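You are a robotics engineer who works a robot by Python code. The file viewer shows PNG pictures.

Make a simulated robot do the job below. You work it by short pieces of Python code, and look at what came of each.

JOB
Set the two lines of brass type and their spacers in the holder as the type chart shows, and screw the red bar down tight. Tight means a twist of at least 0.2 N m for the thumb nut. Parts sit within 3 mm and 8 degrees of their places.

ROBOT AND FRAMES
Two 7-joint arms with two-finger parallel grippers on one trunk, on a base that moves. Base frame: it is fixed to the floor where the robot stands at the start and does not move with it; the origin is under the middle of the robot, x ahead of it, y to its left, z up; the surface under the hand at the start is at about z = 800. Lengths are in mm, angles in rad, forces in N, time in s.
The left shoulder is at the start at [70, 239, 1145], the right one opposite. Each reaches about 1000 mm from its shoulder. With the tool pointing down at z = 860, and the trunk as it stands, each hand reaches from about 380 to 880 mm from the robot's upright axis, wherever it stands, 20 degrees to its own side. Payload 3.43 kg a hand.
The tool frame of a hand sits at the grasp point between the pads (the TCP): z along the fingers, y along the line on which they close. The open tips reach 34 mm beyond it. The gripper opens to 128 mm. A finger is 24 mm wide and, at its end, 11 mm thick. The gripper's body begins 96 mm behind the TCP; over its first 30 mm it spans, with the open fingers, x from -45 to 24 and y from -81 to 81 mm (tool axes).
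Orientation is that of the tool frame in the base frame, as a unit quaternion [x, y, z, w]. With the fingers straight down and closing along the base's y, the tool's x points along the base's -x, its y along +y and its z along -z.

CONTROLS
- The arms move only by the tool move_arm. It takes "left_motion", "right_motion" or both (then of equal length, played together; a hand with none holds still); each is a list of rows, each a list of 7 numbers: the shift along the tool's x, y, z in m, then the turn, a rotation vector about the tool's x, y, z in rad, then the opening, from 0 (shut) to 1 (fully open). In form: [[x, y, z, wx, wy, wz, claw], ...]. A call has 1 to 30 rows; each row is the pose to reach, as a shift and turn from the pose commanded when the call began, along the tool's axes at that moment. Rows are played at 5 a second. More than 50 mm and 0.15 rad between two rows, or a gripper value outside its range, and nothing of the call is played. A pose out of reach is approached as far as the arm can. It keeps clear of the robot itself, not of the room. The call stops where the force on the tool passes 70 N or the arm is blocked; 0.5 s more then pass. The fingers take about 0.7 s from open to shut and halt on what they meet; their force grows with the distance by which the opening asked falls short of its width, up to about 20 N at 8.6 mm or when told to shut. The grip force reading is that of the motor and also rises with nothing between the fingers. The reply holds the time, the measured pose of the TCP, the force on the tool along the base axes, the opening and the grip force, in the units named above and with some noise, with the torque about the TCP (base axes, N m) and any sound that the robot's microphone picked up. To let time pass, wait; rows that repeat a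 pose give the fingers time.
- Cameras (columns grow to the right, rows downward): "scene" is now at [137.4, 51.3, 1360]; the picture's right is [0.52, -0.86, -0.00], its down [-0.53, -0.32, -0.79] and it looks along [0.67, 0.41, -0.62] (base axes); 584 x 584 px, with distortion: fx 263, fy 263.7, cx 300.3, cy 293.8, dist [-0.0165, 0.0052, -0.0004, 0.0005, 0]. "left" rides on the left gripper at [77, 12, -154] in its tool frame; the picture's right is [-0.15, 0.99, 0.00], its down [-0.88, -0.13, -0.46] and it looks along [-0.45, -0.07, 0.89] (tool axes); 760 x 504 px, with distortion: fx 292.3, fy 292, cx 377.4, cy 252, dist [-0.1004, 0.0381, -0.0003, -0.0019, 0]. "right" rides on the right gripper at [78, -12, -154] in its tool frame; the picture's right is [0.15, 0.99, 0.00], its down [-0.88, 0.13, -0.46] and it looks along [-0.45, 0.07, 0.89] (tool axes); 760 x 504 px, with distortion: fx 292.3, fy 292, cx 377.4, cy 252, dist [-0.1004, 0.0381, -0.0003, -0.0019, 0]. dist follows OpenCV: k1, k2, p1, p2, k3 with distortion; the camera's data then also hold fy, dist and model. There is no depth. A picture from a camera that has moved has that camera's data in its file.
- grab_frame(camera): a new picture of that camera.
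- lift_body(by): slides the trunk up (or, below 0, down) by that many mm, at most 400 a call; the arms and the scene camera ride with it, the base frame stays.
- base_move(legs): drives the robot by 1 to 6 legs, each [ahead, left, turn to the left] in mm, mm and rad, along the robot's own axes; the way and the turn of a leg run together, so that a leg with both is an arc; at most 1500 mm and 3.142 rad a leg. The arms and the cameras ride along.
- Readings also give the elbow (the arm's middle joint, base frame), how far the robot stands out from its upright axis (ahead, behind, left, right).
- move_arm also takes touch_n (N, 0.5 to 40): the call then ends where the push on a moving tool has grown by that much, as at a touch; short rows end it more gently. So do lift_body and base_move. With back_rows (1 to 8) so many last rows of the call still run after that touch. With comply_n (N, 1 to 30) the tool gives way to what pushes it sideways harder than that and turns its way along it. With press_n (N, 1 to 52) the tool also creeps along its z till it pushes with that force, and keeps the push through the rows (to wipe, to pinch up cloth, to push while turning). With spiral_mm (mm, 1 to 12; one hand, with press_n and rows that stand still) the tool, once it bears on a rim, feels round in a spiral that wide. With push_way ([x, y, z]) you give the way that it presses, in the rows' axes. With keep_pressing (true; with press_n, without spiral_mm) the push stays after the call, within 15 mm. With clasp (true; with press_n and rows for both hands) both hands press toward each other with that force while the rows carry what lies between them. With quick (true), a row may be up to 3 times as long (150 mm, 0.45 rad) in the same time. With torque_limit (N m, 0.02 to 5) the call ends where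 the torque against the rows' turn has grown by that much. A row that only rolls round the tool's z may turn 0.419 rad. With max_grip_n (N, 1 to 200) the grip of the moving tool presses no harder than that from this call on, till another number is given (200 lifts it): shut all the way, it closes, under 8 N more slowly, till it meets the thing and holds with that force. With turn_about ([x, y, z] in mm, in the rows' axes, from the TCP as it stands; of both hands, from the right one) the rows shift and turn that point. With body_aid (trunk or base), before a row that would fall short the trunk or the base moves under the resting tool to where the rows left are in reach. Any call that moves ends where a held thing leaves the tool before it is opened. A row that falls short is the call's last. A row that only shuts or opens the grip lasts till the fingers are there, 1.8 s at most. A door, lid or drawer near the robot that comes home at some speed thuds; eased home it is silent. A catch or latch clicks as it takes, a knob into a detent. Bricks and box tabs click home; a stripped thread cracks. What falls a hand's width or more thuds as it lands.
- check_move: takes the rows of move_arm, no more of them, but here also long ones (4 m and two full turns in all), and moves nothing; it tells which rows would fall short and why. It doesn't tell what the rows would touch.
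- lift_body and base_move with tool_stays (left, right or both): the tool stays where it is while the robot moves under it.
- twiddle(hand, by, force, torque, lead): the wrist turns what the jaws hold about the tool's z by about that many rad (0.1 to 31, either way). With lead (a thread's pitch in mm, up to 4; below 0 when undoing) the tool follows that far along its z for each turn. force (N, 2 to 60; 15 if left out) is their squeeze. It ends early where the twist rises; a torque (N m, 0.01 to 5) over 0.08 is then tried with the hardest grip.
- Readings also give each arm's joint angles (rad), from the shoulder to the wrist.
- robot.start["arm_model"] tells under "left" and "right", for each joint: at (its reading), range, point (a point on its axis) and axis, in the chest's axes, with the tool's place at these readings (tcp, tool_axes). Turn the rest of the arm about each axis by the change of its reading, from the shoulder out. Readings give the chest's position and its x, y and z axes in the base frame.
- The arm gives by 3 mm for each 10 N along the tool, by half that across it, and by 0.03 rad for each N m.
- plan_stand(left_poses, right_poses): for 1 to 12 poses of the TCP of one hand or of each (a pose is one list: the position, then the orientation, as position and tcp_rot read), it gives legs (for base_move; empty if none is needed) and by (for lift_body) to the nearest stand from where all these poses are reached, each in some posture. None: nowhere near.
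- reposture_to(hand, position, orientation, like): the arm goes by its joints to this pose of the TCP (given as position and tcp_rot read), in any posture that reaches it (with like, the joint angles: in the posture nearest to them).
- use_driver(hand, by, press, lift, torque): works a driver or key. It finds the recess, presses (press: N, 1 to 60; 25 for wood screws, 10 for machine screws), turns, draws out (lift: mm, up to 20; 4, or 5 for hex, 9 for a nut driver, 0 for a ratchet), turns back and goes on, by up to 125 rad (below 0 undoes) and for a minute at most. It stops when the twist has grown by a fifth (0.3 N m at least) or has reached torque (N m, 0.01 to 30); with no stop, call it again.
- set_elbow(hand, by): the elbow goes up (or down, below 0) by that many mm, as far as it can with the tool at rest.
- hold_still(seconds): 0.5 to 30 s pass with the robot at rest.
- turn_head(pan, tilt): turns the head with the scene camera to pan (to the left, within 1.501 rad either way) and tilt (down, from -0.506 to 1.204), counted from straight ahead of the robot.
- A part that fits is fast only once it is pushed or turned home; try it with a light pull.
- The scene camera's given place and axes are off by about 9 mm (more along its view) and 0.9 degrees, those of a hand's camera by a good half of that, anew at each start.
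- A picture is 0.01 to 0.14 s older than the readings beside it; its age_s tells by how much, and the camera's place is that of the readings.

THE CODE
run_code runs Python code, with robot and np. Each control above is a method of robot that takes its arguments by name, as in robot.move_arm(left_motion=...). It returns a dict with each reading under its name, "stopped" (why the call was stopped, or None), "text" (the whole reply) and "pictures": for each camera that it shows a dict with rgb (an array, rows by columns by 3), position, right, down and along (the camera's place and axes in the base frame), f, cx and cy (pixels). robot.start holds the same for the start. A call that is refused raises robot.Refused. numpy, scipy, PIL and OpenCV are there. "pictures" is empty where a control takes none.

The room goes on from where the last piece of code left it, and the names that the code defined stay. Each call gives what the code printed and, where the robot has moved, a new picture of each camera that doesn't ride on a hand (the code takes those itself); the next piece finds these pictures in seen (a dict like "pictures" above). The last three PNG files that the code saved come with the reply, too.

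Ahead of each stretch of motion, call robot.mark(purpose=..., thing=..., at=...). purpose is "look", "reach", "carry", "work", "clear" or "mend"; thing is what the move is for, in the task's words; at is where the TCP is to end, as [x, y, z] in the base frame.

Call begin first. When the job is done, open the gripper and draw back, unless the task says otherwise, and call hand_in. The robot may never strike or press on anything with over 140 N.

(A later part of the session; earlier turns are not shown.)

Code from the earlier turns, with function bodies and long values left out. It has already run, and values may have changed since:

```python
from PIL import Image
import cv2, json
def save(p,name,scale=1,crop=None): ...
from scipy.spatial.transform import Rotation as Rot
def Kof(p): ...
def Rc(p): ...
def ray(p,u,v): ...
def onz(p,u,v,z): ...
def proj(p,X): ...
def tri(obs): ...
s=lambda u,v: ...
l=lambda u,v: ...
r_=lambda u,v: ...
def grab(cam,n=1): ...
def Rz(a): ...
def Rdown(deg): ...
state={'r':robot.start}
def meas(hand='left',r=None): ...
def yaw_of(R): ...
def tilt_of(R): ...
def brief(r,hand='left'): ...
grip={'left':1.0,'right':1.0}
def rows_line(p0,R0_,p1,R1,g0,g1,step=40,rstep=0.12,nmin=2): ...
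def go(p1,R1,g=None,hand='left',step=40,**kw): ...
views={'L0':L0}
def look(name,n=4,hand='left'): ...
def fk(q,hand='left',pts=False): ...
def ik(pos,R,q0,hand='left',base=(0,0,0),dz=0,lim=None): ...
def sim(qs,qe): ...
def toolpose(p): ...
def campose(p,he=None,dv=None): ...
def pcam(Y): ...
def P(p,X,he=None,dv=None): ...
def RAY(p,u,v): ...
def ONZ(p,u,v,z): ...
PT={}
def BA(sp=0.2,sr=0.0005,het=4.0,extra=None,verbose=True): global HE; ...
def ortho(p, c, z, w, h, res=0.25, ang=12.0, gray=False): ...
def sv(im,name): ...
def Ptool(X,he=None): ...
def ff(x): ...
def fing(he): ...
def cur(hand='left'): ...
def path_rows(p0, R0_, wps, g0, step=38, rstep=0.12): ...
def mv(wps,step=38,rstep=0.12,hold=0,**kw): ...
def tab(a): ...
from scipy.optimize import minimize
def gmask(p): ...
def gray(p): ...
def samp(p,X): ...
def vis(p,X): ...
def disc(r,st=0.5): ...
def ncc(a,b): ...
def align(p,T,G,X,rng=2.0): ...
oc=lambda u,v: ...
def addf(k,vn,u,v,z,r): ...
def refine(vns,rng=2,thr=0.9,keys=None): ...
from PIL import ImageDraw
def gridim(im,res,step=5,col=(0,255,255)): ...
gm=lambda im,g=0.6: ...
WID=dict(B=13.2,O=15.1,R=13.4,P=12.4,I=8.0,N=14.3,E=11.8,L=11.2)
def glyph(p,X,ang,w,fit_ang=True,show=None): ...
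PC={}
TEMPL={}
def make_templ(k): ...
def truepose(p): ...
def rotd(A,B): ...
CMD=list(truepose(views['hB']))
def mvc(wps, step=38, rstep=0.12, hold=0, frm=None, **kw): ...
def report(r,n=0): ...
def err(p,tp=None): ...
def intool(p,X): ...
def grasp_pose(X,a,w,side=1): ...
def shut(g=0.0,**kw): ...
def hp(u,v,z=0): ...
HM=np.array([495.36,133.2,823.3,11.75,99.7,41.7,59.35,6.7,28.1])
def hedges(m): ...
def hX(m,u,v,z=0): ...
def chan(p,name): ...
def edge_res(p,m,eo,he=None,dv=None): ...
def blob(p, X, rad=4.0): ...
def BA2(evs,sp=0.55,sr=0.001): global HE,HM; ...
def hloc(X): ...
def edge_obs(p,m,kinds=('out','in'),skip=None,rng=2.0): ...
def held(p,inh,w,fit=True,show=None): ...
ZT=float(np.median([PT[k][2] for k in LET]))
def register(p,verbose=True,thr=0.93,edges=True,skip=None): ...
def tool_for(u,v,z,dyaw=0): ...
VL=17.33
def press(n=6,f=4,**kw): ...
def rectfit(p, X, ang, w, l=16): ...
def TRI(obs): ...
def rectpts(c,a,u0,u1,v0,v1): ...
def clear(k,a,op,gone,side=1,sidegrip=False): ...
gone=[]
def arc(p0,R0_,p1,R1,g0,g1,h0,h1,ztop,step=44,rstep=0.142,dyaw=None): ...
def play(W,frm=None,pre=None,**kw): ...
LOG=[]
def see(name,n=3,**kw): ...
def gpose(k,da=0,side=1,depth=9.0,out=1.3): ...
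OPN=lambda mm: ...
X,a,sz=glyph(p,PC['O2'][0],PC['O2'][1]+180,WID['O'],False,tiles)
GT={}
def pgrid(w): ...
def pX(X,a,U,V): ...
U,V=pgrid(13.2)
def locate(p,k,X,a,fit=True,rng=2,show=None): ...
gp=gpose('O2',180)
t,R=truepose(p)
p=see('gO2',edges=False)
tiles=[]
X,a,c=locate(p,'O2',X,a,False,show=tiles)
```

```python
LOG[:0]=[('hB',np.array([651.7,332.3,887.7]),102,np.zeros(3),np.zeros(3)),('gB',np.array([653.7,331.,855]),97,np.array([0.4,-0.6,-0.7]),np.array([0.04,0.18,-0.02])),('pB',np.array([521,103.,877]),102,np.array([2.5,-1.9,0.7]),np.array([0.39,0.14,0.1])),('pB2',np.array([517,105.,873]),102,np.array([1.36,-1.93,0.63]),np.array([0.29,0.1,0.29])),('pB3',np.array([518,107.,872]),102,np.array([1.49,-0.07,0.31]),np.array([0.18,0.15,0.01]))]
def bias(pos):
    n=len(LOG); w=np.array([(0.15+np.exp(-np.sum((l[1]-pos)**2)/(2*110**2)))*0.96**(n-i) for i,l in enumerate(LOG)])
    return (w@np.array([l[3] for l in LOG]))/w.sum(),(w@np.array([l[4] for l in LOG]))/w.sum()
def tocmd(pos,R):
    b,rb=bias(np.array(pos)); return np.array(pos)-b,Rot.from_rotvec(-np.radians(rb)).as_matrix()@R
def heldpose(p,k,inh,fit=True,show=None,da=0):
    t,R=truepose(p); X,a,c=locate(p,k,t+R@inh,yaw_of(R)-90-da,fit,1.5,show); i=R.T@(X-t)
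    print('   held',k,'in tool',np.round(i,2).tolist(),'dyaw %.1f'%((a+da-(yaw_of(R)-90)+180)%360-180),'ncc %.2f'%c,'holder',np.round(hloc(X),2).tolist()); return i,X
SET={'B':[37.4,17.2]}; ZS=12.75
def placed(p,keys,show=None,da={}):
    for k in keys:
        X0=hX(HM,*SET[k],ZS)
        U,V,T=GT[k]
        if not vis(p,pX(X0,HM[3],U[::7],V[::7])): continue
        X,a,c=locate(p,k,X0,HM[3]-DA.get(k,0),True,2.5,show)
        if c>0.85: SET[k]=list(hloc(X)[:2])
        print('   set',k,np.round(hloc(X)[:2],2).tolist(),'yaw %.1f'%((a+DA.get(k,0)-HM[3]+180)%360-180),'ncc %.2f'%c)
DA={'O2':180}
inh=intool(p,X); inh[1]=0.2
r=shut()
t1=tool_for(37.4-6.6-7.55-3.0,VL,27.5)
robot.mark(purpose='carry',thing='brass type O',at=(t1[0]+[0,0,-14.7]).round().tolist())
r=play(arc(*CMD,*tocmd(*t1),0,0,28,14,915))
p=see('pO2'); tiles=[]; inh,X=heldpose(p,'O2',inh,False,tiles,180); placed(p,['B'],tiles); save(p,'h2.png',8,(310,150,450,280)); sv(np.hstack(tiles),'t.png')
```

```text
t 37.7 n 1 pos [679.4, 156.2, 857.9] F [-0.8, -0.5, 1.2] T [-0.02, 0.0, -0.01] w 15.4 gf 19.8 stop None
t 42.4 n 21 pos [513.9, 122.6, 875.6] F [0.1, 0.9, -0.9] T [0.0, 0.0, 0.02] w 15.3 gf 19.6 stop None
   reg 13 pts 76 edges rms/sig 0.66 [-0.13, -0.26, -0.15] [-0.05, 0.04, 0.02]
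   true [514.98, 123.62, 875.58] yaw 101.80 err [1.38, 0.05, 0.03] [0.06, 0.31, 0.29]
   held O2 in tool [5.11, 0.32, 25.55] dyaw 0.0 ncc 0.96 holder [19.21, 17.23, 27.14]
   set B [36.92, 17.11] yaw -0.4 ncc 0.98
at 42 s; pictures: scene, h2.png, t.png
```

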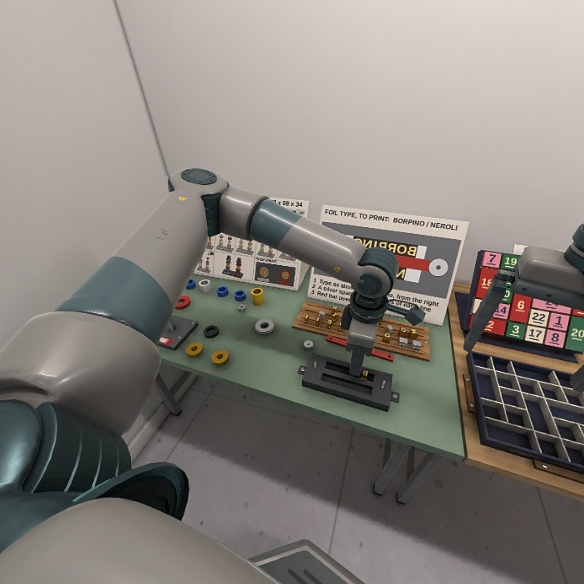

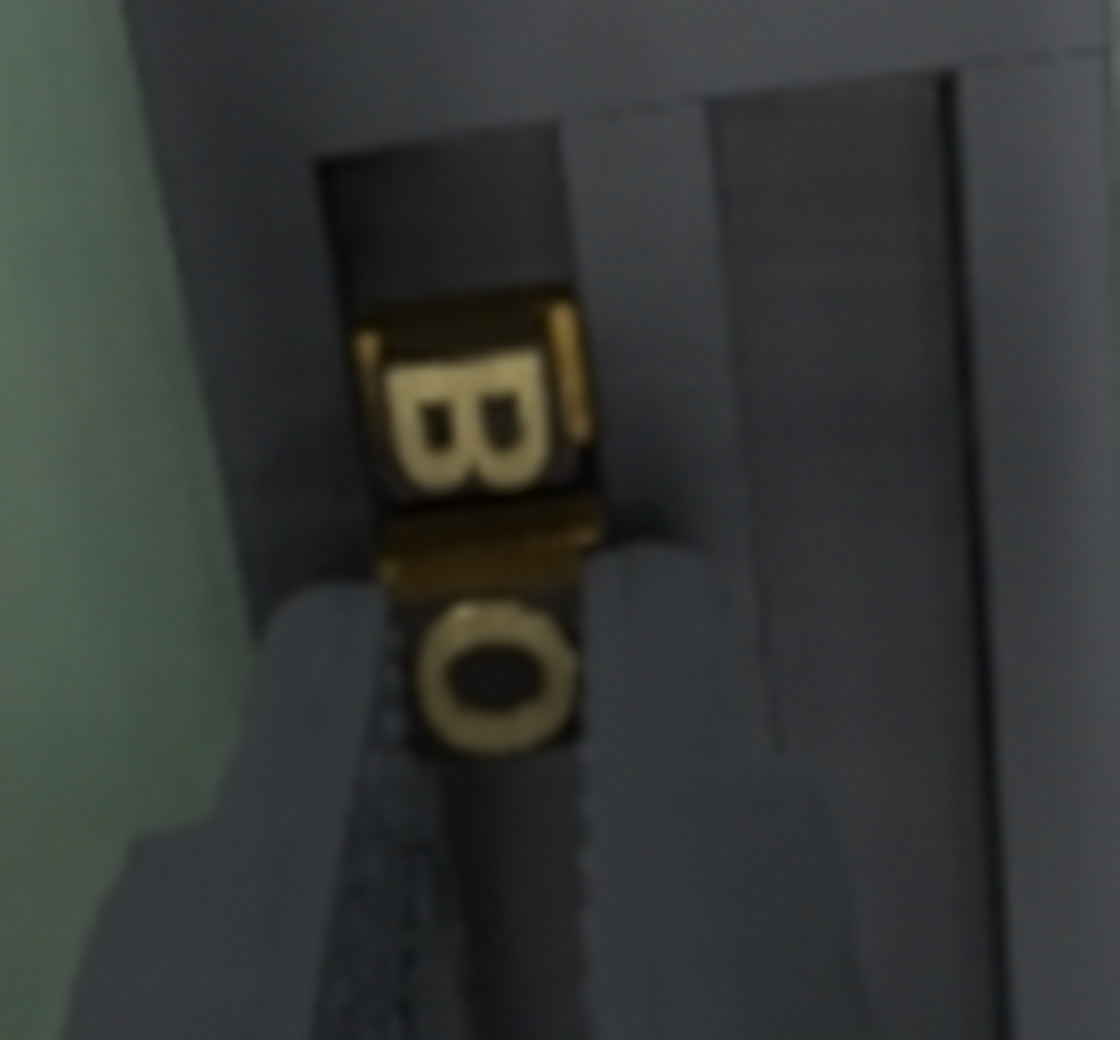

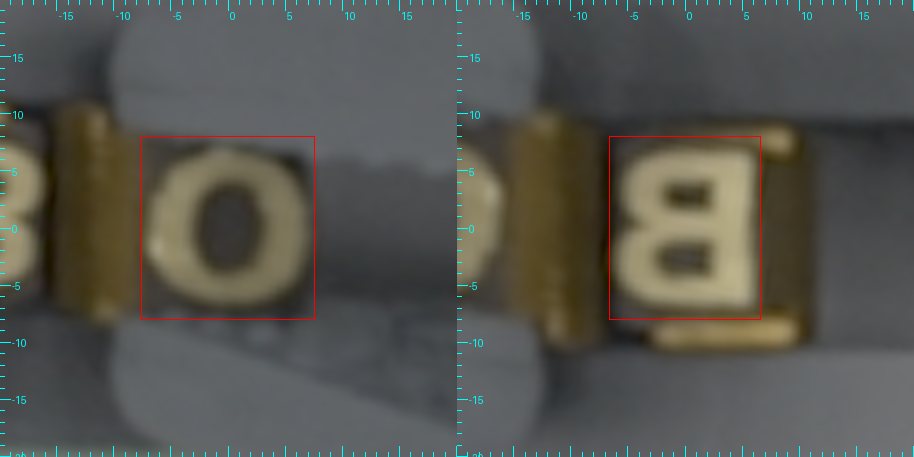

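```python
def presspath(shifts,f=5,**kw):
    # shifts: per row (du,dv) in the holder's axes
    r_,u_=tab(HM[3]); rows=[[*map(float,CMD[1].T@(r_*a+u_*b)/1000),0,0,0,grip['left']] for a,b in shifts]
    r=robot.move_arm(left_motion=rows,press_n=f,**kw); state['r']=r; report(r,len(rows))
    CMD[0]=CMD[0]+r_*shifts[-1][0]+u_*shifts[-1][1]; return r
def resync_z(p,ez):
    t,R=truepose(p); CMD[0][2]=t[2]-ez-0.3*max(0,state['r']['left_wrist_force'][2]+0.5)
ez=LOG[-1][3][2]
r=presspath([(0,0)]*5+[(3.3*k/4,0) for k in range(1,5)]+[(3.3,0)]*4)
p=look('qO2',3); register(p); resync_z(p,ez); err(p); tiles=[]; inh,X=heldpose(p,'O2',inh,False,tiles,180); placed(p,['B'],tiles); save(p,'h2.png',8,(310,150,450,280))
```

```text
t 45.1 n 13 pos [514.9, 120.1, 863.0] F [-0.9, 1.7, 4.8] T [0.06, 0.0, 0.02] w 15.3 gf 20.0 stop None
   reg 10 pts 69 edges rms/sig 0.63 [-0.98, 0.08, -0.0] [-0.0, 0.07, 0.0]
   true [515.56, 120.92, 860.76] yaw 101.84 err [1.3, 0.58, 1.62] [0.2, 0.23, 0.33]
   held O2 in tool [5.05, 0.31, 25.55] dyaw 0.0 ncc 0.96 holder [21.85, 17.32, 12.3]
at 45 s; pictures: scene, h2.png
```

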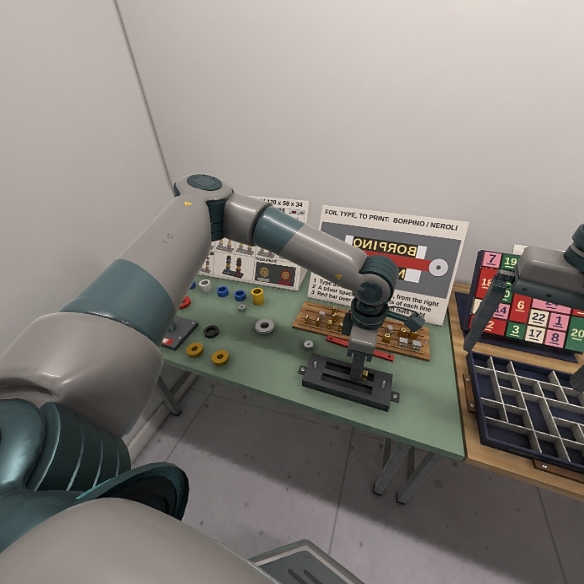

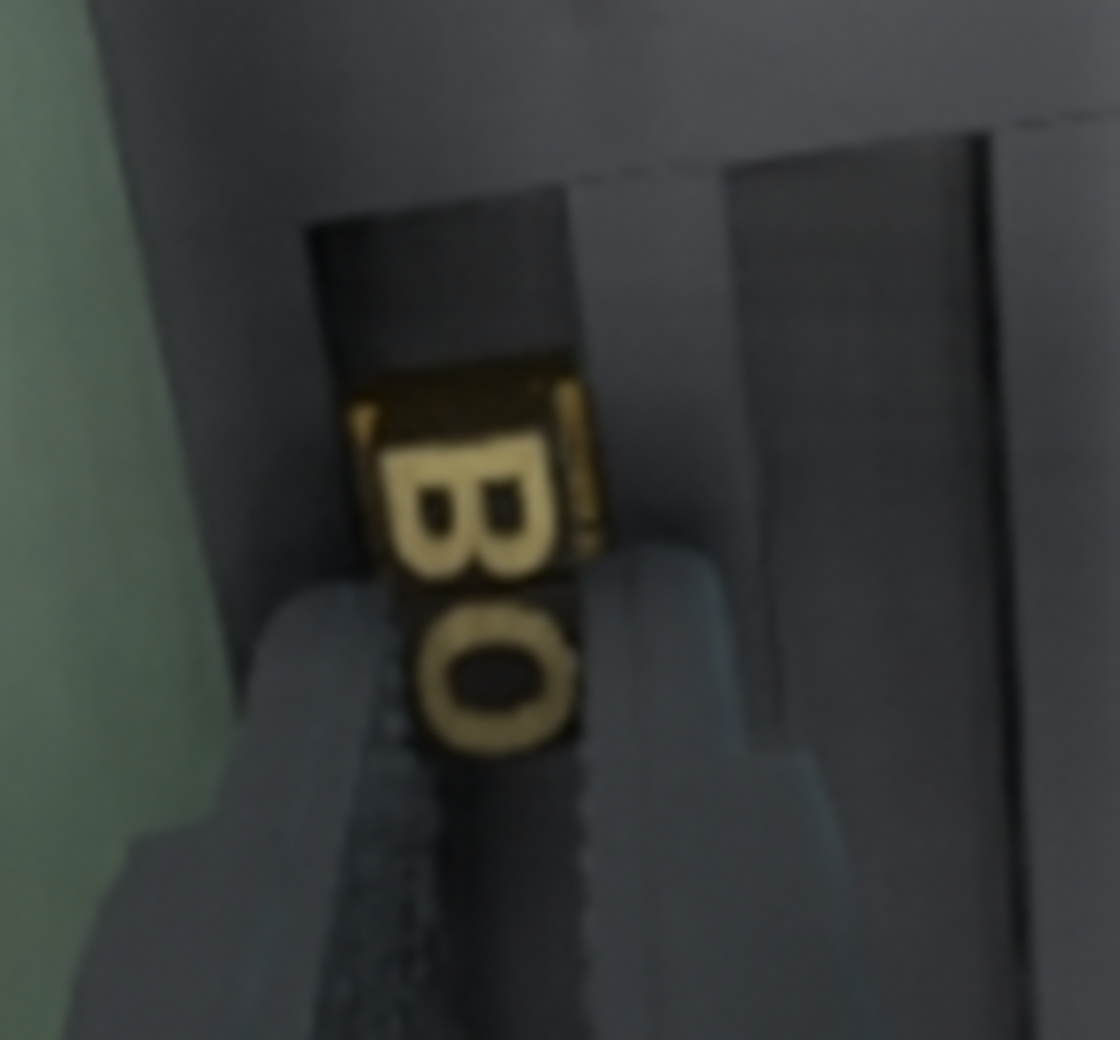

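```python
SET['O2']=list(hloc(X)[:2]); ZS=12.5
NAME=dict(S='narrow silver spacer',W='wide silver spacer')
def nm(k): return NAME.get(k[0],'brass type '+k[0])
H={}
def release(k,op=23):
    robot.mark(purpose='clear',thing=nm(k),at=(CMD[0]+[0,0,17]).round().tolist())
    return play([(CMD[0]+[0,0,1.2],CMD[1],OPN(op))]*2)
def reach(k,da=0,side=1,op=25,depth=9.0,out=1.5,h0=16,**kw):
    gp=gpose(k,da,side,depth,out); DA[k]=da; TEMPL.pop(k,None)
    robot.mark(purpose='reach',thing=nm(k),at=gp[0].round().tolist())
    r=play(arc(*CMD,*tocmd(*gp),grip['left'],OPN(op),h0,17,900),**kw)
    p=see('g'+k,edges=False)
    X,a,c=locate(p,k,*PC[k],False); i=intool(p,X); H['inh']=i.copy(); H['k']=k
    print('   piece',k,'moved',np.round(X-PC[k][0],2).tolist(),'ncc %.2f'%c,'in tool',np.round(i,2).tolist(),'stick-out %.2f'%(side*i[0]+WID[k[0]]/2-12))
    assert r['stopped'] is None and c>0.8 and abs(i[1])<3 and -0.8<side*i[0]+WID[k[0]]/2-12<3.6 and abs(i[2]-34+depth)<2.2,'check the grasp'
def carry(k,u,v,z=28,h1=14):
    global inh
    r=shut(); assert 14<r['left_grip_width']<16.5
    inh=H['inh'].copy(); inh[1]=0.28; t1=tool_for(u,v,z)
    robot.mark(purpose='carry',thing=nm(k),at=(t1[0]+[0,0,-15.5]).round().tolist())
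    r=play(arc(*CMD,*tocmd(*t1),0,0,28,h1,915))
    p=see('p'+k); tiles=[]; inh,X=heldpose(p,k,inh,k[0]!='O',tiles,DA[k]); H['at']=hloc(X); H['ez']=LOG[-1][3][2]
    placed(p,list(SET)); save(p,'h2.png',6,(290,110,470,290)); return p
def left_of(prev,k,gap): return SET[prev][0]-WID[prev[0]]/2-WID[k[0]]/2-gap
release('O2'); reach('R1'); p=carry('R1',left_of('O2','R1',3),VL)
```

```text
t 45.9 n 2 pos [514.9, 119.1, 861.2] F [0.0, 0.6, 0.2] T [0.02, 0.02, 0.01] w 22.9 gf 0.1 stop None
t 48.0 n 8 pos [652.6, 155.9, 855.3] F [-0.2, -0.4, -0.2] T [0.0, -0.01, 0.03] w 24.6 gf 0.0 stop None
   reg 5 pts 0 edges rms/sig 0.76 [-0.06, -0.11, -1.64] [0.01, -0.01, 0.03]
   true [652.68, 156.85, 854.78] yaw 101.71 err [1.9, 1.14, -1.27] [0.11, 0.05, 0.17]
   piece R1 moved [0.06, 0.06, 0.0] ncc 0.98 in tool [7.97, 0.99, 23.52] stick-out 2.67
t 48.6 n 1 pos [652.3, 156.0, 855.5] F [0.9, -0.5, 0.9] T [-0.01, -0.01, -0.01] w 15.3 gf 19.9 stop None
t 50.9 n 9 pos [511.5, 139.8, 874.7] F [-0.5, 0.5, -0.5] T [-0.02, 0.0, 0.0] w 15.3 gf 20.3 stop None
   reg 11 pts 86 edges rms/sig 0.67 [-0.17, -0.59, -1.28] [0.01, 0.03, 0.08]
   true [510.9, 141.51, 874.26] yaw 101.82 err [0.95, 0.41, -0.02] [-0.02, 0.19, 0.34]
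   held R1 in tool [8.18, 0.43, 23.52] dyaw -0.3 ncc 0.96 holder [3.93, 16.82, 27.86]
   set B [36.75, 17.14] yaw -0.2 ncc 0.99
   set O2 [21.91, 17.24] yaw -0.6 ncc 0.99
at 51 s; pictures: scene, h2.png
```

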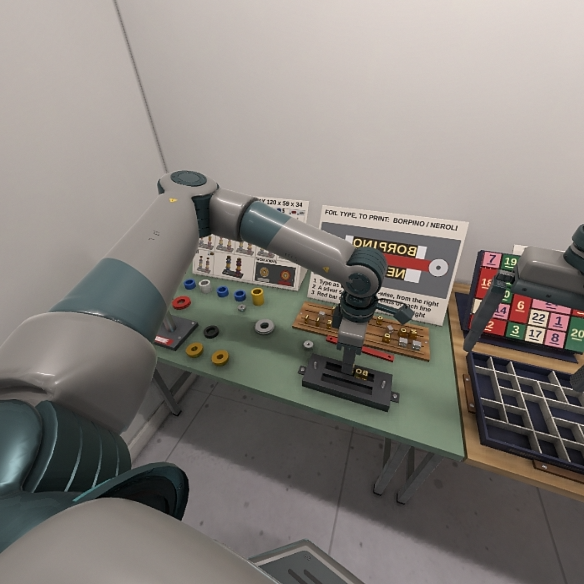

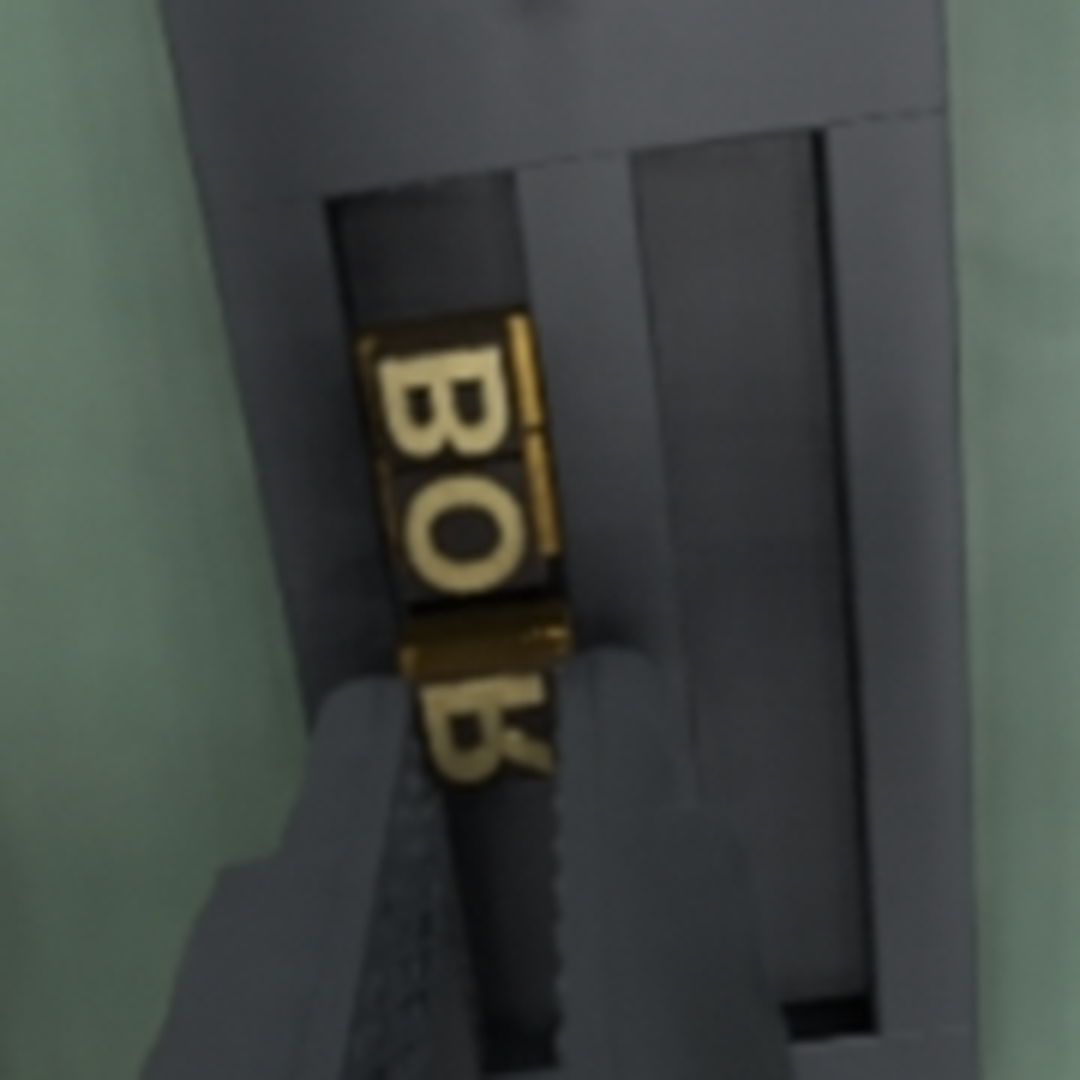

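```python
def insert(k,ut,vt,zs=None,du0=0.0,n0=5):
    global inh
    zs=ZS if zs is None else zs
    dv=vt-H['at'][1]; du=ut-H['at'][0]; du+=0.4*np.sign(du)
    n=int(np.ceil((H['at'][2]-zs)/1.6))+3
    sh=[(du0,dv)]*n0+[(du0+(du-du0)*j/4,dv) for j in range(1,5)]; sh+=[(du,dv)]*max(1,n-len(sh))
    r=presspath(sh)
    p=look('q'+k,3); register(p); resync_z(p,H['ez']); err(p); inh,X=heldpose(p,k,inh,k[0]!='O',None,DA[k]); H['at']=hloc(X)
    save(p,'q.png',6,(290,110,470,290))
    assert H['at'][2]<zs+1.2 and r['left_wrist_force'][2]>2,'not seated'
    SET[k]=list(H['at'][:2]); return p
insert('R1',9.6,VL)
release('R1'); reach('P',out=1.2); p=carry('P',left_of('R1','P',2.6),VL)
```

```text
t 53.6 n 13 pos [511.7, 136.3, 860.1] F [-2.1, 1.7, 6.2] T [0.1, -0.01, -0.02] w 15.3 gf 19.9 stop None
   reg 10 pts 81 edges rms/sig 0.68 [-0.21, -1.11, 0.76] [0.0, 0.02, 0.07]
   true [512.22, 136.35, 859.58] yaw 101.83 err [0.55, 1.09, 1.99] [0.18, 0.19, 0.35]
   held R1 in tool [8.06, 0.47, 23.52] dyaw 0.3 ncc 0.96 holder [9.05, 17.06, 13.15]
t 54.3 n 2 pos [511.9, 134.8, 860.1] F [-0.3, 1.1, 3.6] T [0.02, -0.02, 0.0] w 23.1 gf 0.0 stop None
t 56.6 n 9 pos [713.0, 167.9, 857.2] F [0.0, -0.6, -0.4] T [-0.01, -0.02, -0.04] w 24.3 gf 0.1 stop None
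   reg 6 pts 0 edges rms/sig 0.46 [-0.04, -0.46, -0.57] [-0.01, -0.0, -0.03]
   true [713.63, 169.21, 856.66] yaw 101.73 err [0.3, 0.77, 0.27] [0.42, 0.14, 0.2]
   piece P moved [0.06, 0.01, 0.0] ncc 0.98 in tool [7.93, -0.79, 25.35] stick-out 2.13
t 57.2 n 1 pos [714.1, 168.3, 857.9] F [0.0, 0.4, 1.9] T [0.06, 0.02, -0.01] w 15.4 gf 20.4 stop None
t 59.9 n 11 pos [509.6, 151.3, 877.0] F [0.3, -0.8, -0.7] T [-0.01, -0.02, 0.02] w 15.3 gf 20.1 stop None
   reg 10 pts 94 edges rms/sig 0.76 [-0.37, 0.46, -0.24] [-0.03, 0.07, 0.04]
   true [508.18, 152.52, 876.54] yaw 101.85 err [0.29, 0.86, 0.4] [0.3, 0.36, 0.4]
   held P in tool [8.18, 0.52, 25.35] dyaw -0.6 ncc 0.97 holder [-7.55, 16.26, 28.26]
   set B [37.09, 17.11] yaw -0.3 ncc 0.99
   set O2 [22.93, 17.2] yaw 1.9 ncc 0.99
   set R1 [8.85, 17.16] yaw 0.5 ncc 0.98
at 60 s; pictures: scene, q.png, h2.png
```

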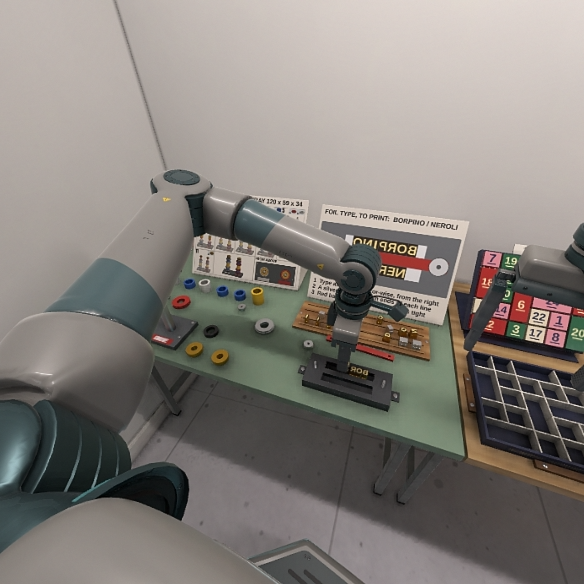

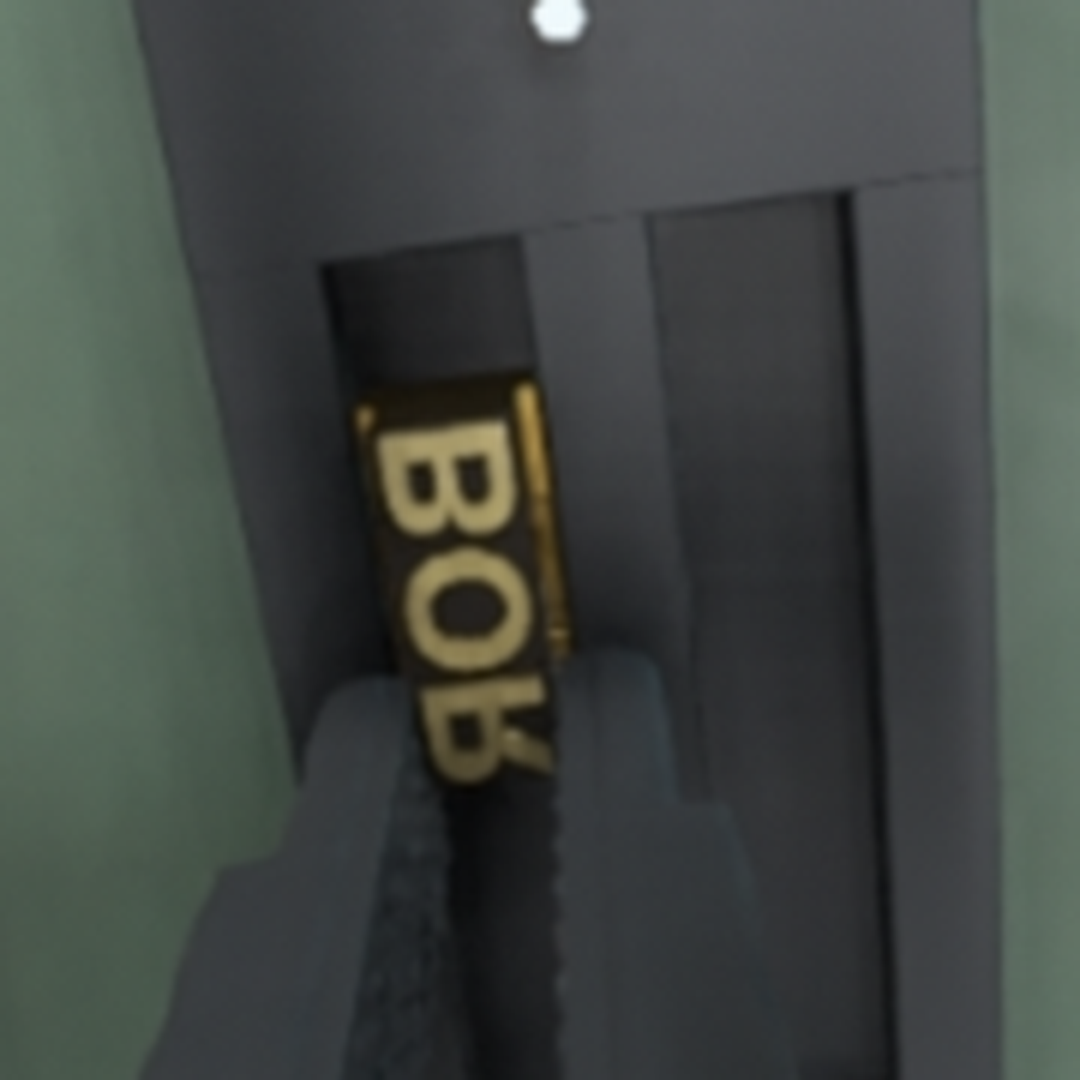

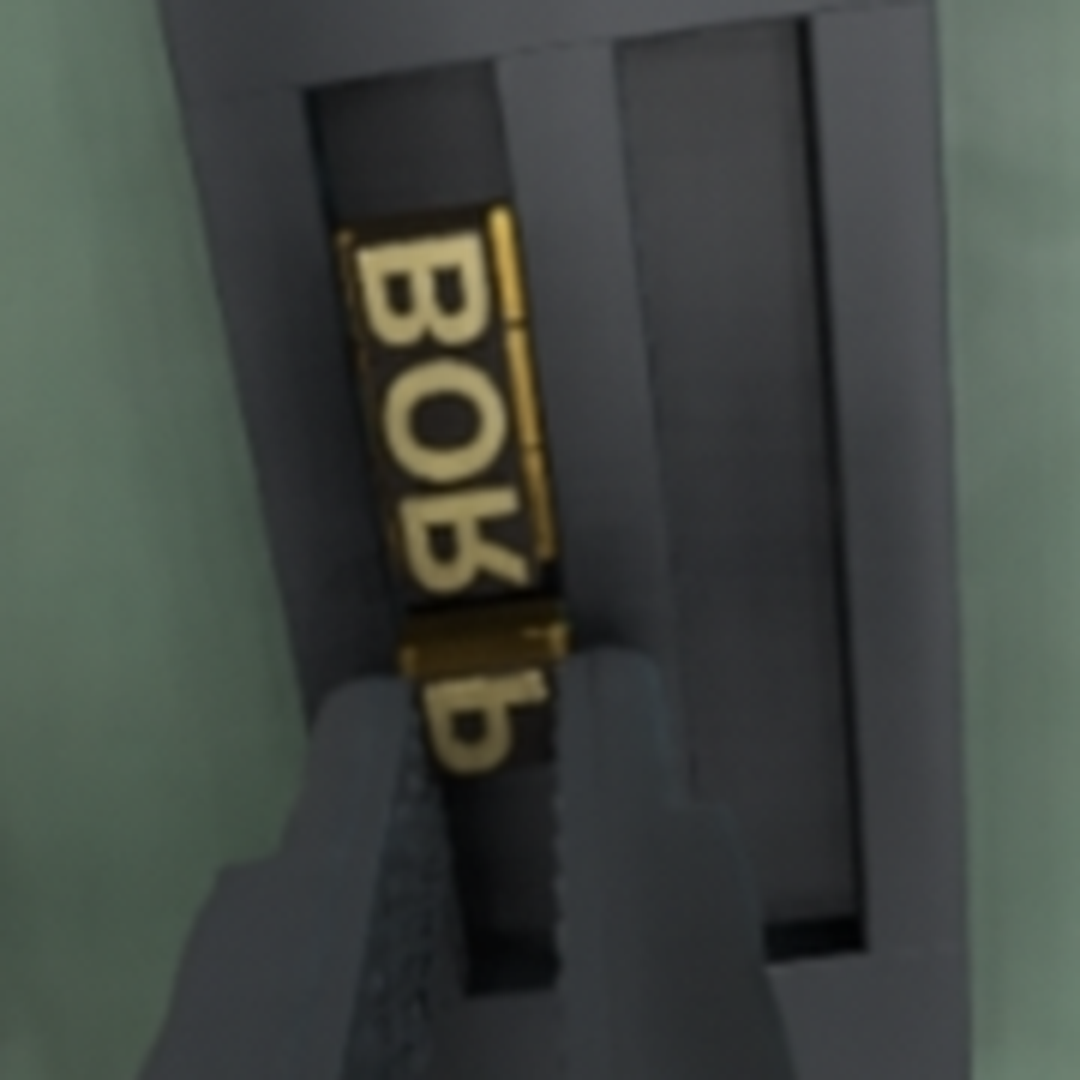

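```python
def release(k,op=23):
    robot.mark(purpose='clear',thing=nm(k),at=(CMD[0]+[0,0,17]).round().tolist())
    return play([(CMD[0]+[0,0,2.0],CMD[1],OPN(op))]*2)
VL=17.25
insert('P',-3.2,VL)
release('P'); reach('I1',out=0.9,depth=8.3); p=carry('I1',left_of('P','I1',2.6),VL)
```

```text
t 62.6 n 13 pos [510.2, 146.7, 861.8] F [-1.5, 1.7, 4.2] T [0.02, 0.11, -0.02] w 15.3 gf 20.3 stop None
   reg 10 pts 89 edges rms/sig 0.68 [-0.8, -0.55, 0.31] [-0.03, 0.01, 0.03]
   true [510.54, 148.37, 861.23] yaw 101.81 err [0.72, 1.16, 1.81] [0.32, 0.48, 0.36]
   held P in tool [8.05, 0.44, 25.35] dyaw -0.4 ncc 0.97 holder [-3.16, 17.76, 12.94]
t 63.7 n 2 pos [510.3, 146.2, 862.3] F [-0.8, 0.4, -1.0] T [-0.02, 0.01, 0.01] w 23.0 gf 0.0 stop None
t 66.7 n 10 pos [615.7, 325.0, 857.5] F [0.1, -0.2, 0.2] T [0.01, 0.03, -0.03] w 24.6 gf 0.1 stop None
   reg 8 pts 0 edges rms/sig 0.39 [-2.02, 0.32, -0.36] [0.01, 0.0, -0.03]
   true [615.09, 325.99, 857.25] yaw 101.69 err [-1.37, 1.58, 0.19] [-0.08, 0.08, 0.14]
   piece I1 moved [-0.13, -0.17, 0.0] ncc 0.99 in tool [10.86, -1.65, 26.02] stick-out 2.86
t 67.3 n 1 pos [615.3, 324.1, 859.0] F [2.0, 0.4, 1.0] T [0.03, -0.09, -0.01] w 14.8 gf 20.2 stop None
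t 69.8 n 10 pos [504.3, 160.9, 878.9] F [-0.7, 0.0, -0.5] T [0.01, 0.02, -0.04] w 14.8 gf 19.6 stop None
   reg 10 pts 97 edges rms/sig 0.64 [0.39, -0.37, 0.15] [-0.08, 0.01, 0.08]
   true [504.92, 162.24, 878.05] yaw 101.76 err [-0.67, -1.33, 1.28] [-0.03, 0.23, 0.33]
   held I1 in tool [10.02, 0.62, 26.02] dyaw 0.2 ncc 0.97 holder [-15.74, 14.96, 29.16]
   set B [38.03, 17.15] yaw -0.2 ncc 0.99
   set O2 [23.86, 17.31] yaw 3.2 ncc 0.99
   set R1 [9.84, 17.29] yaw 0.2 ncc 0.99
   set P [-3.32, 17.76] yaw -1.0 ncc 0.98
at 70 s; pictures: scene, q.png, h2.png
```

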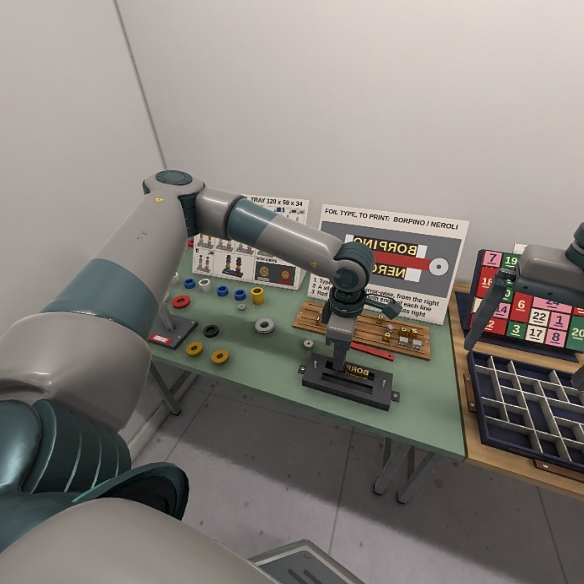

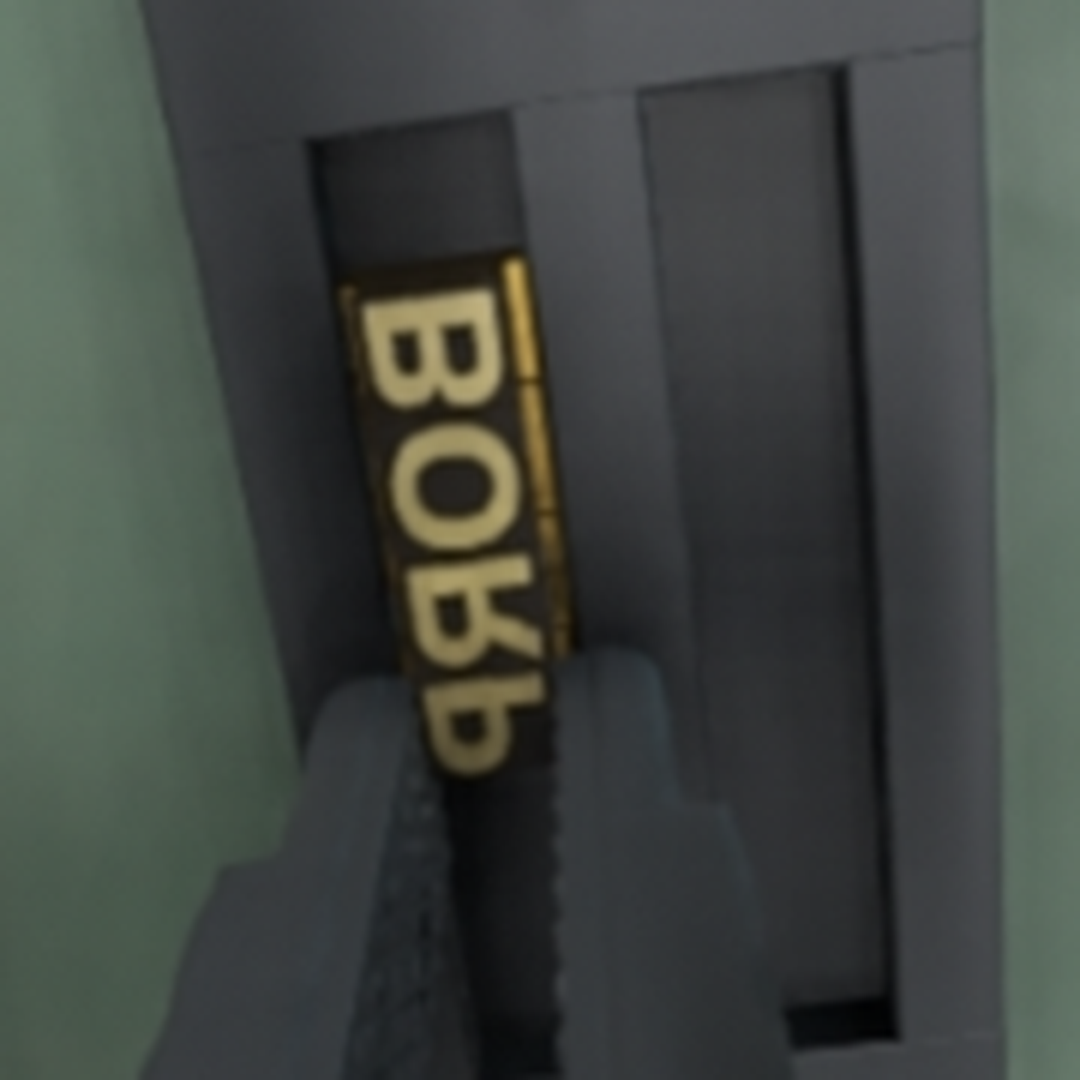

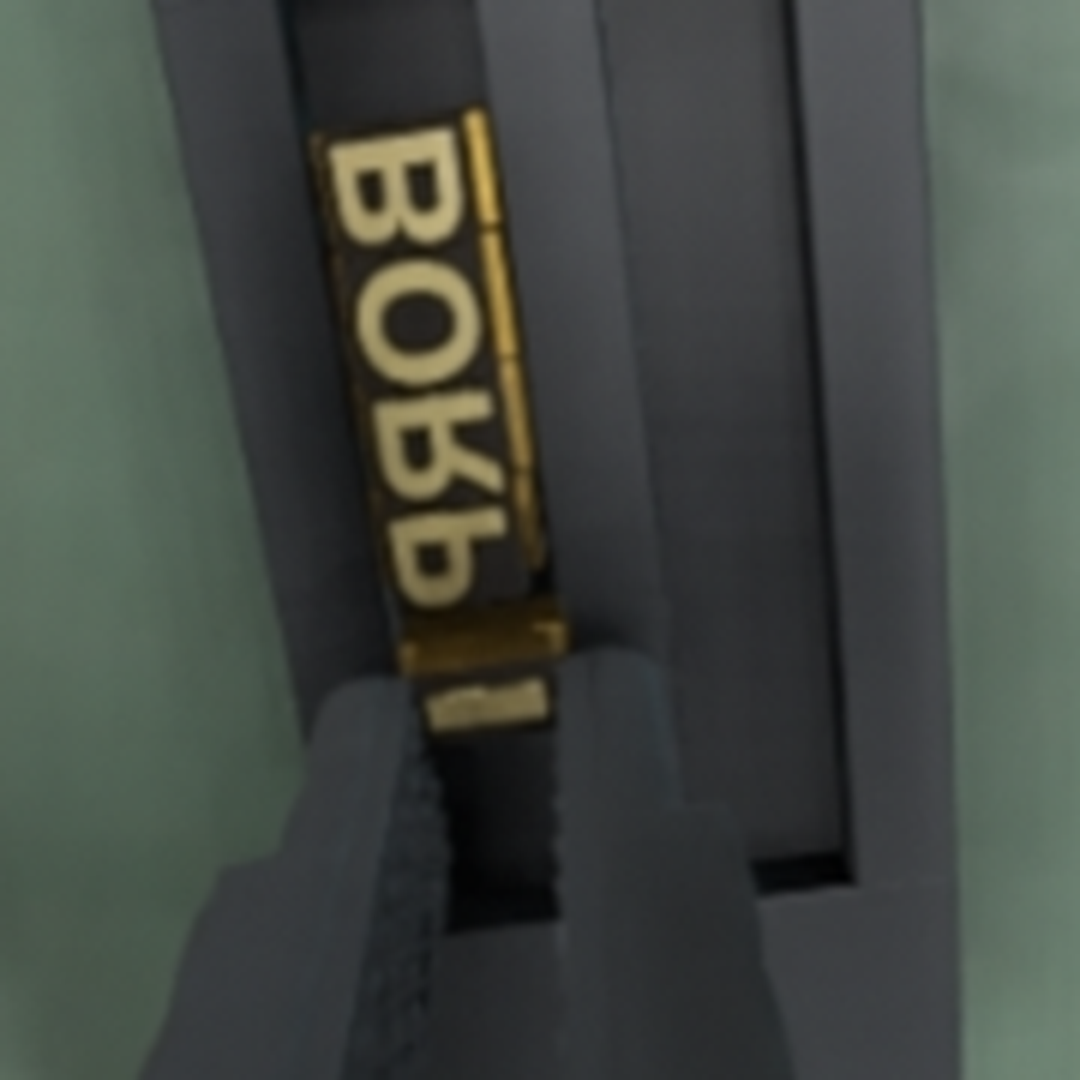

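```python
def bias(pos):
    n=len(LOG); w=np.array([(0.3+np.exp(-np.sum((l[1]-pos)**2)/(2*110**2)))*0.85**(n-i) for i,l in enumerate(LOG)])
    return (w@np.array([l[3] for l in LOG]))/w.sum(),(w@np.array([l[4] for l in LOG]))/w.sum()
insert('I1',-13.4,VL)
release('I1')
gone=['O2','R1','P','I1']
for o in (0.3,1.0,2.0):
    gp=gpose('N1',out=o); Xc=gp[0]; 
    F=rectpts(Xc,11.7,-12,12,8,19); print(o,np.linalg.norm(F[:,None]-rectpts(*PC['A'],-7.5,7.5,-8,8)[None],axis=2).min())
gp=gpose('N1',out=1.0,depth=8.3); DA['N1']=0; TEMPL.pop('N1',None)
robot.mark(purpose='reach',thing=nm('N1'),at=gp[0].round().tolist())
r=play(arc(*CMD,*tocmd(gp[0]+[0,0,12],gp[1]),grip['left'],OPN(20.5),16,6,900))
p=see('hN1',edges=False); X,a,c=locate(p,'N1',*PC['N1'],False); print(np.round(intool(p,X),2).tolist(),c); save(p,'h2.png',6,(290,150,470,300))
```

```text
t 72.9 n 14 pos [508.0, 159.1, 861.4] F [-0.7, 0.8, 2.9] T [0.0, 0.07, -0.01] w 14.7 gf 19.5 stop None
   reg 9 pts 94 edges rms/sig 0.62 [0.07, -1.04, -0.81] [-0.04, 0.03, 0.04]
   true [508.06, 159.94, 861.52] yaw 101.75 err [-0.33, -1.41, 2.3] [-0.04, 0.25, 0.33]
   held I1 in tool [9.9, 0.5, 26.01] dyaw 0.3 ncc 0.98 holder [-12.97, 17.67, 12.62]
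t 74.3 n 2 pos [507.5, 158.9, 861.7] F [0.2, -0.1, 0.7] T [0.02, 0.02, -0.01] w 23.1 gf 0.1 stop None
0.3 3.1147972945994917
1.0 3.091178926601951
2.0 3.091178926601951
t 76.1 n 7 pos [643.8, 184.9, 870.9] F [0.1, 0.0, -0.2] T [-0.03, -0.03, 0.01] w 21.0 gf 0.1 stop None
   reg 3 pts 0 edges rms/sig 0.70 [-1.36, -1.45, -0.9] [0.01, 0.0, -0.03]
   true [644.64, 186.04, 870.23] yaw 101.65 err [-0.12, -1.75, 1.46] [0.29, -0.02, 0.18]
[4.21, -0.87, 38.94] 0.9690723475902083
at 76 s; pictures: scene, q.png, h2.png
```

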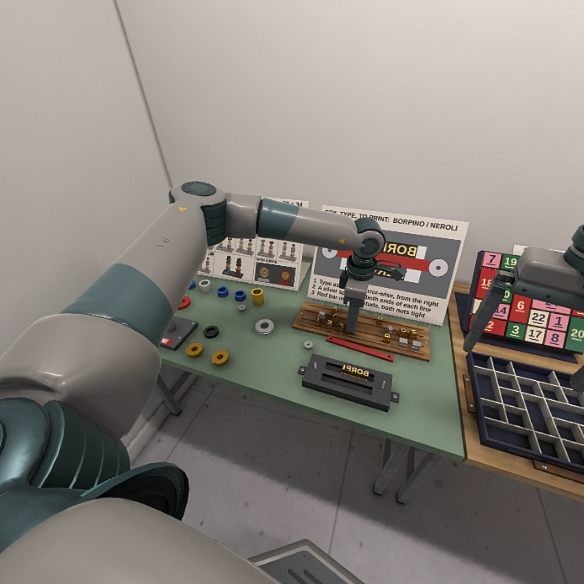

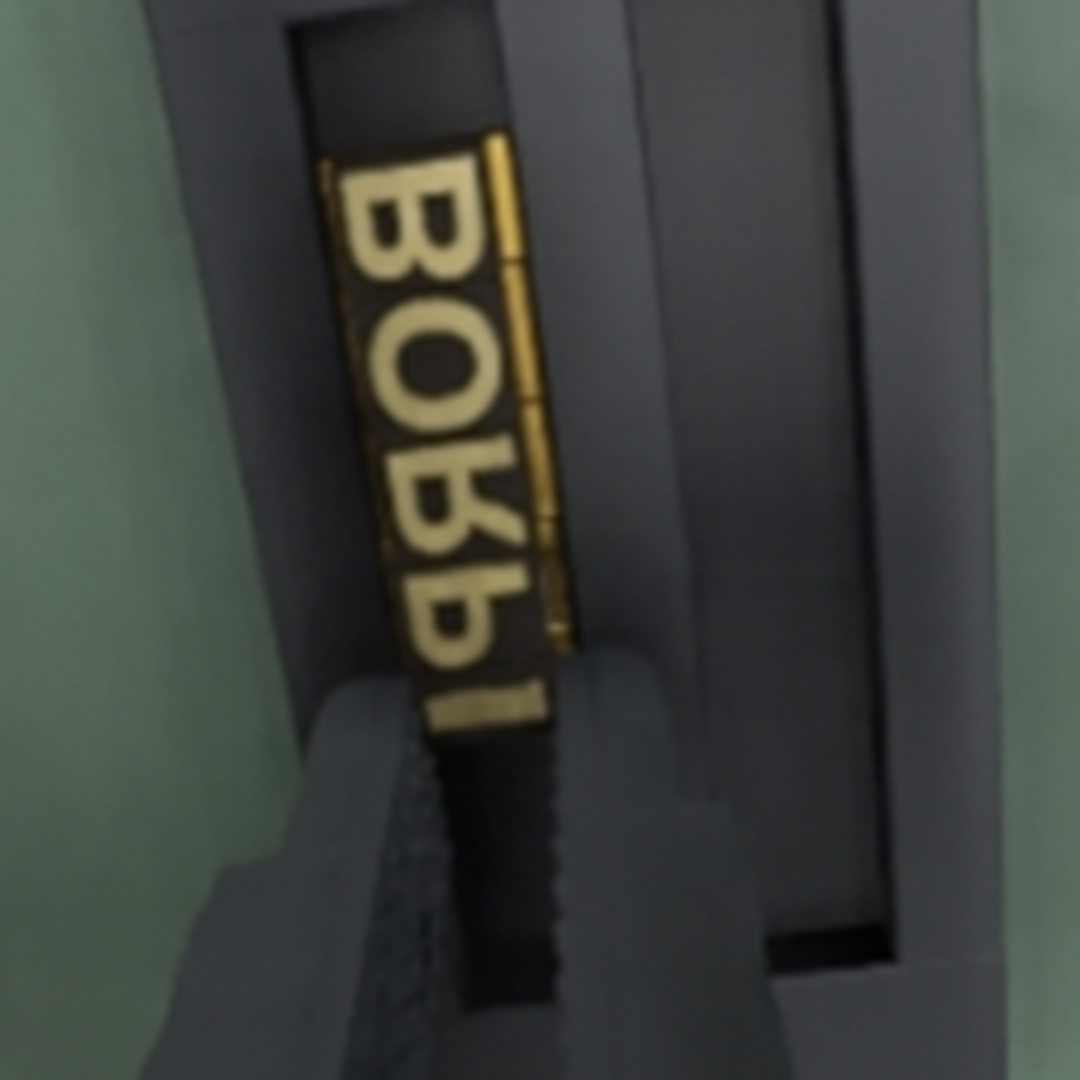

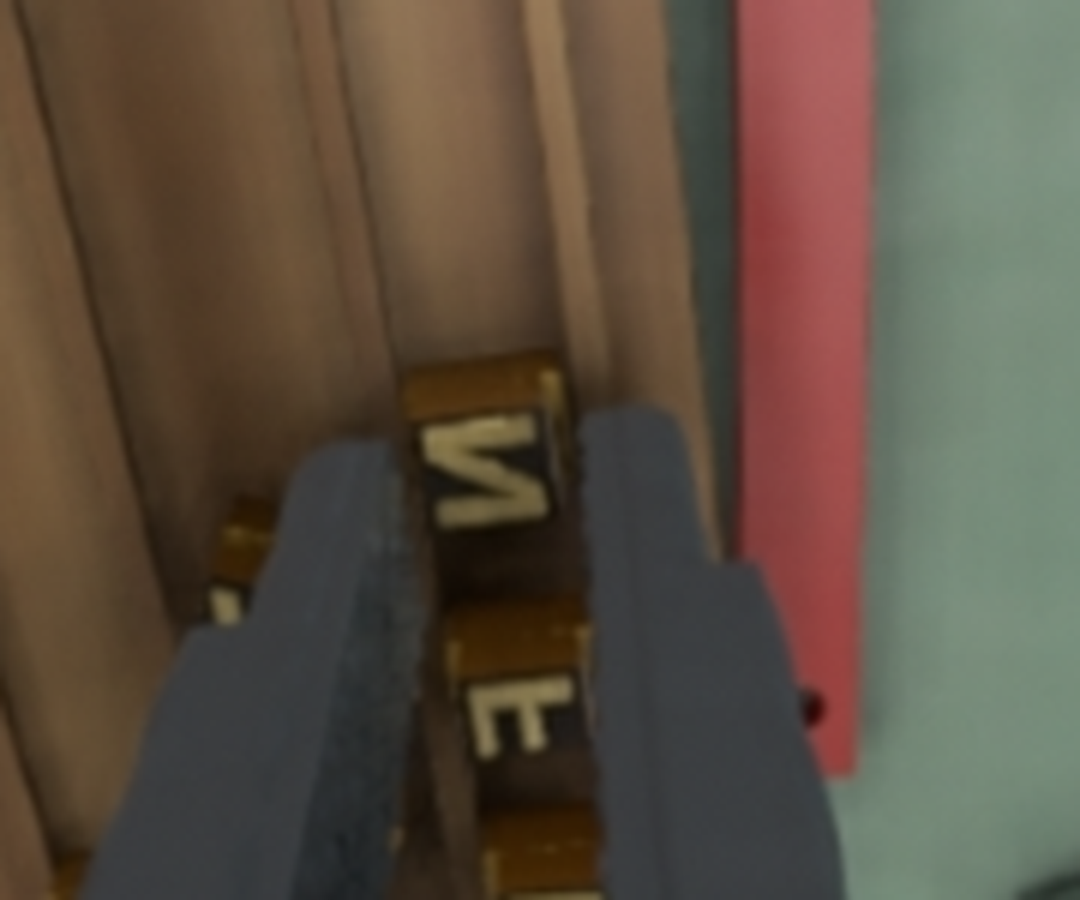

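```python
def softdown(d,n=3,f=1.0):
    # d: shift in the base frame; force-guarded descent
    rows=[[*map(float,CMD[1].T@(np.array(d)*[1,1,k/n])/1000),0,0,0,grip['left']] for k in range(1,n+1)]
    r=robot.move_arm(left_motion=rows,press_n=f); state['r']=r; report(r,len(rows)); CMD[0]=CMD[0]+d; return r
t,R=truepose(p); ez=LOG[-1][3][2]
d=R@np.array([-1.6,-0.2,12.0]); print(d)
r=softdown(d)
p=look('gN1',3); register(p,edges=False); err(p); X,a,c=locate(p,'N1',*PC['N1'],False); i=intool(p,X); print(np.round(i,2).tolist(),c,X-PC['N1'][0]); save(p,'h2.png',6,(290,150,470,300))
```

```text
[ -0.1   1.6 -12. ]
t 77.1 n 3 pos [644.6, 185.7, 857.1] F [-0.2, 0.2, 1.0] T [0.0, 0.05, -0.02] w 21.0 gf 0.0 stop None
   reg 3 pts 0 edges rms/sig 0.78 [0.01, -0.84, -0.5] [0.02, -0.0, -0.01]
   true [644.94, 187.13, 856.56] yaw 101.65 err [0.28, -2.29, -0.21] [0.24, 0.12, 0.18]
[5.24, -0.63, 25.27] 0.9647801928234341 [ 0.3 -0.2  0. ]
at 77 s; pictures: scene, h2.png
```

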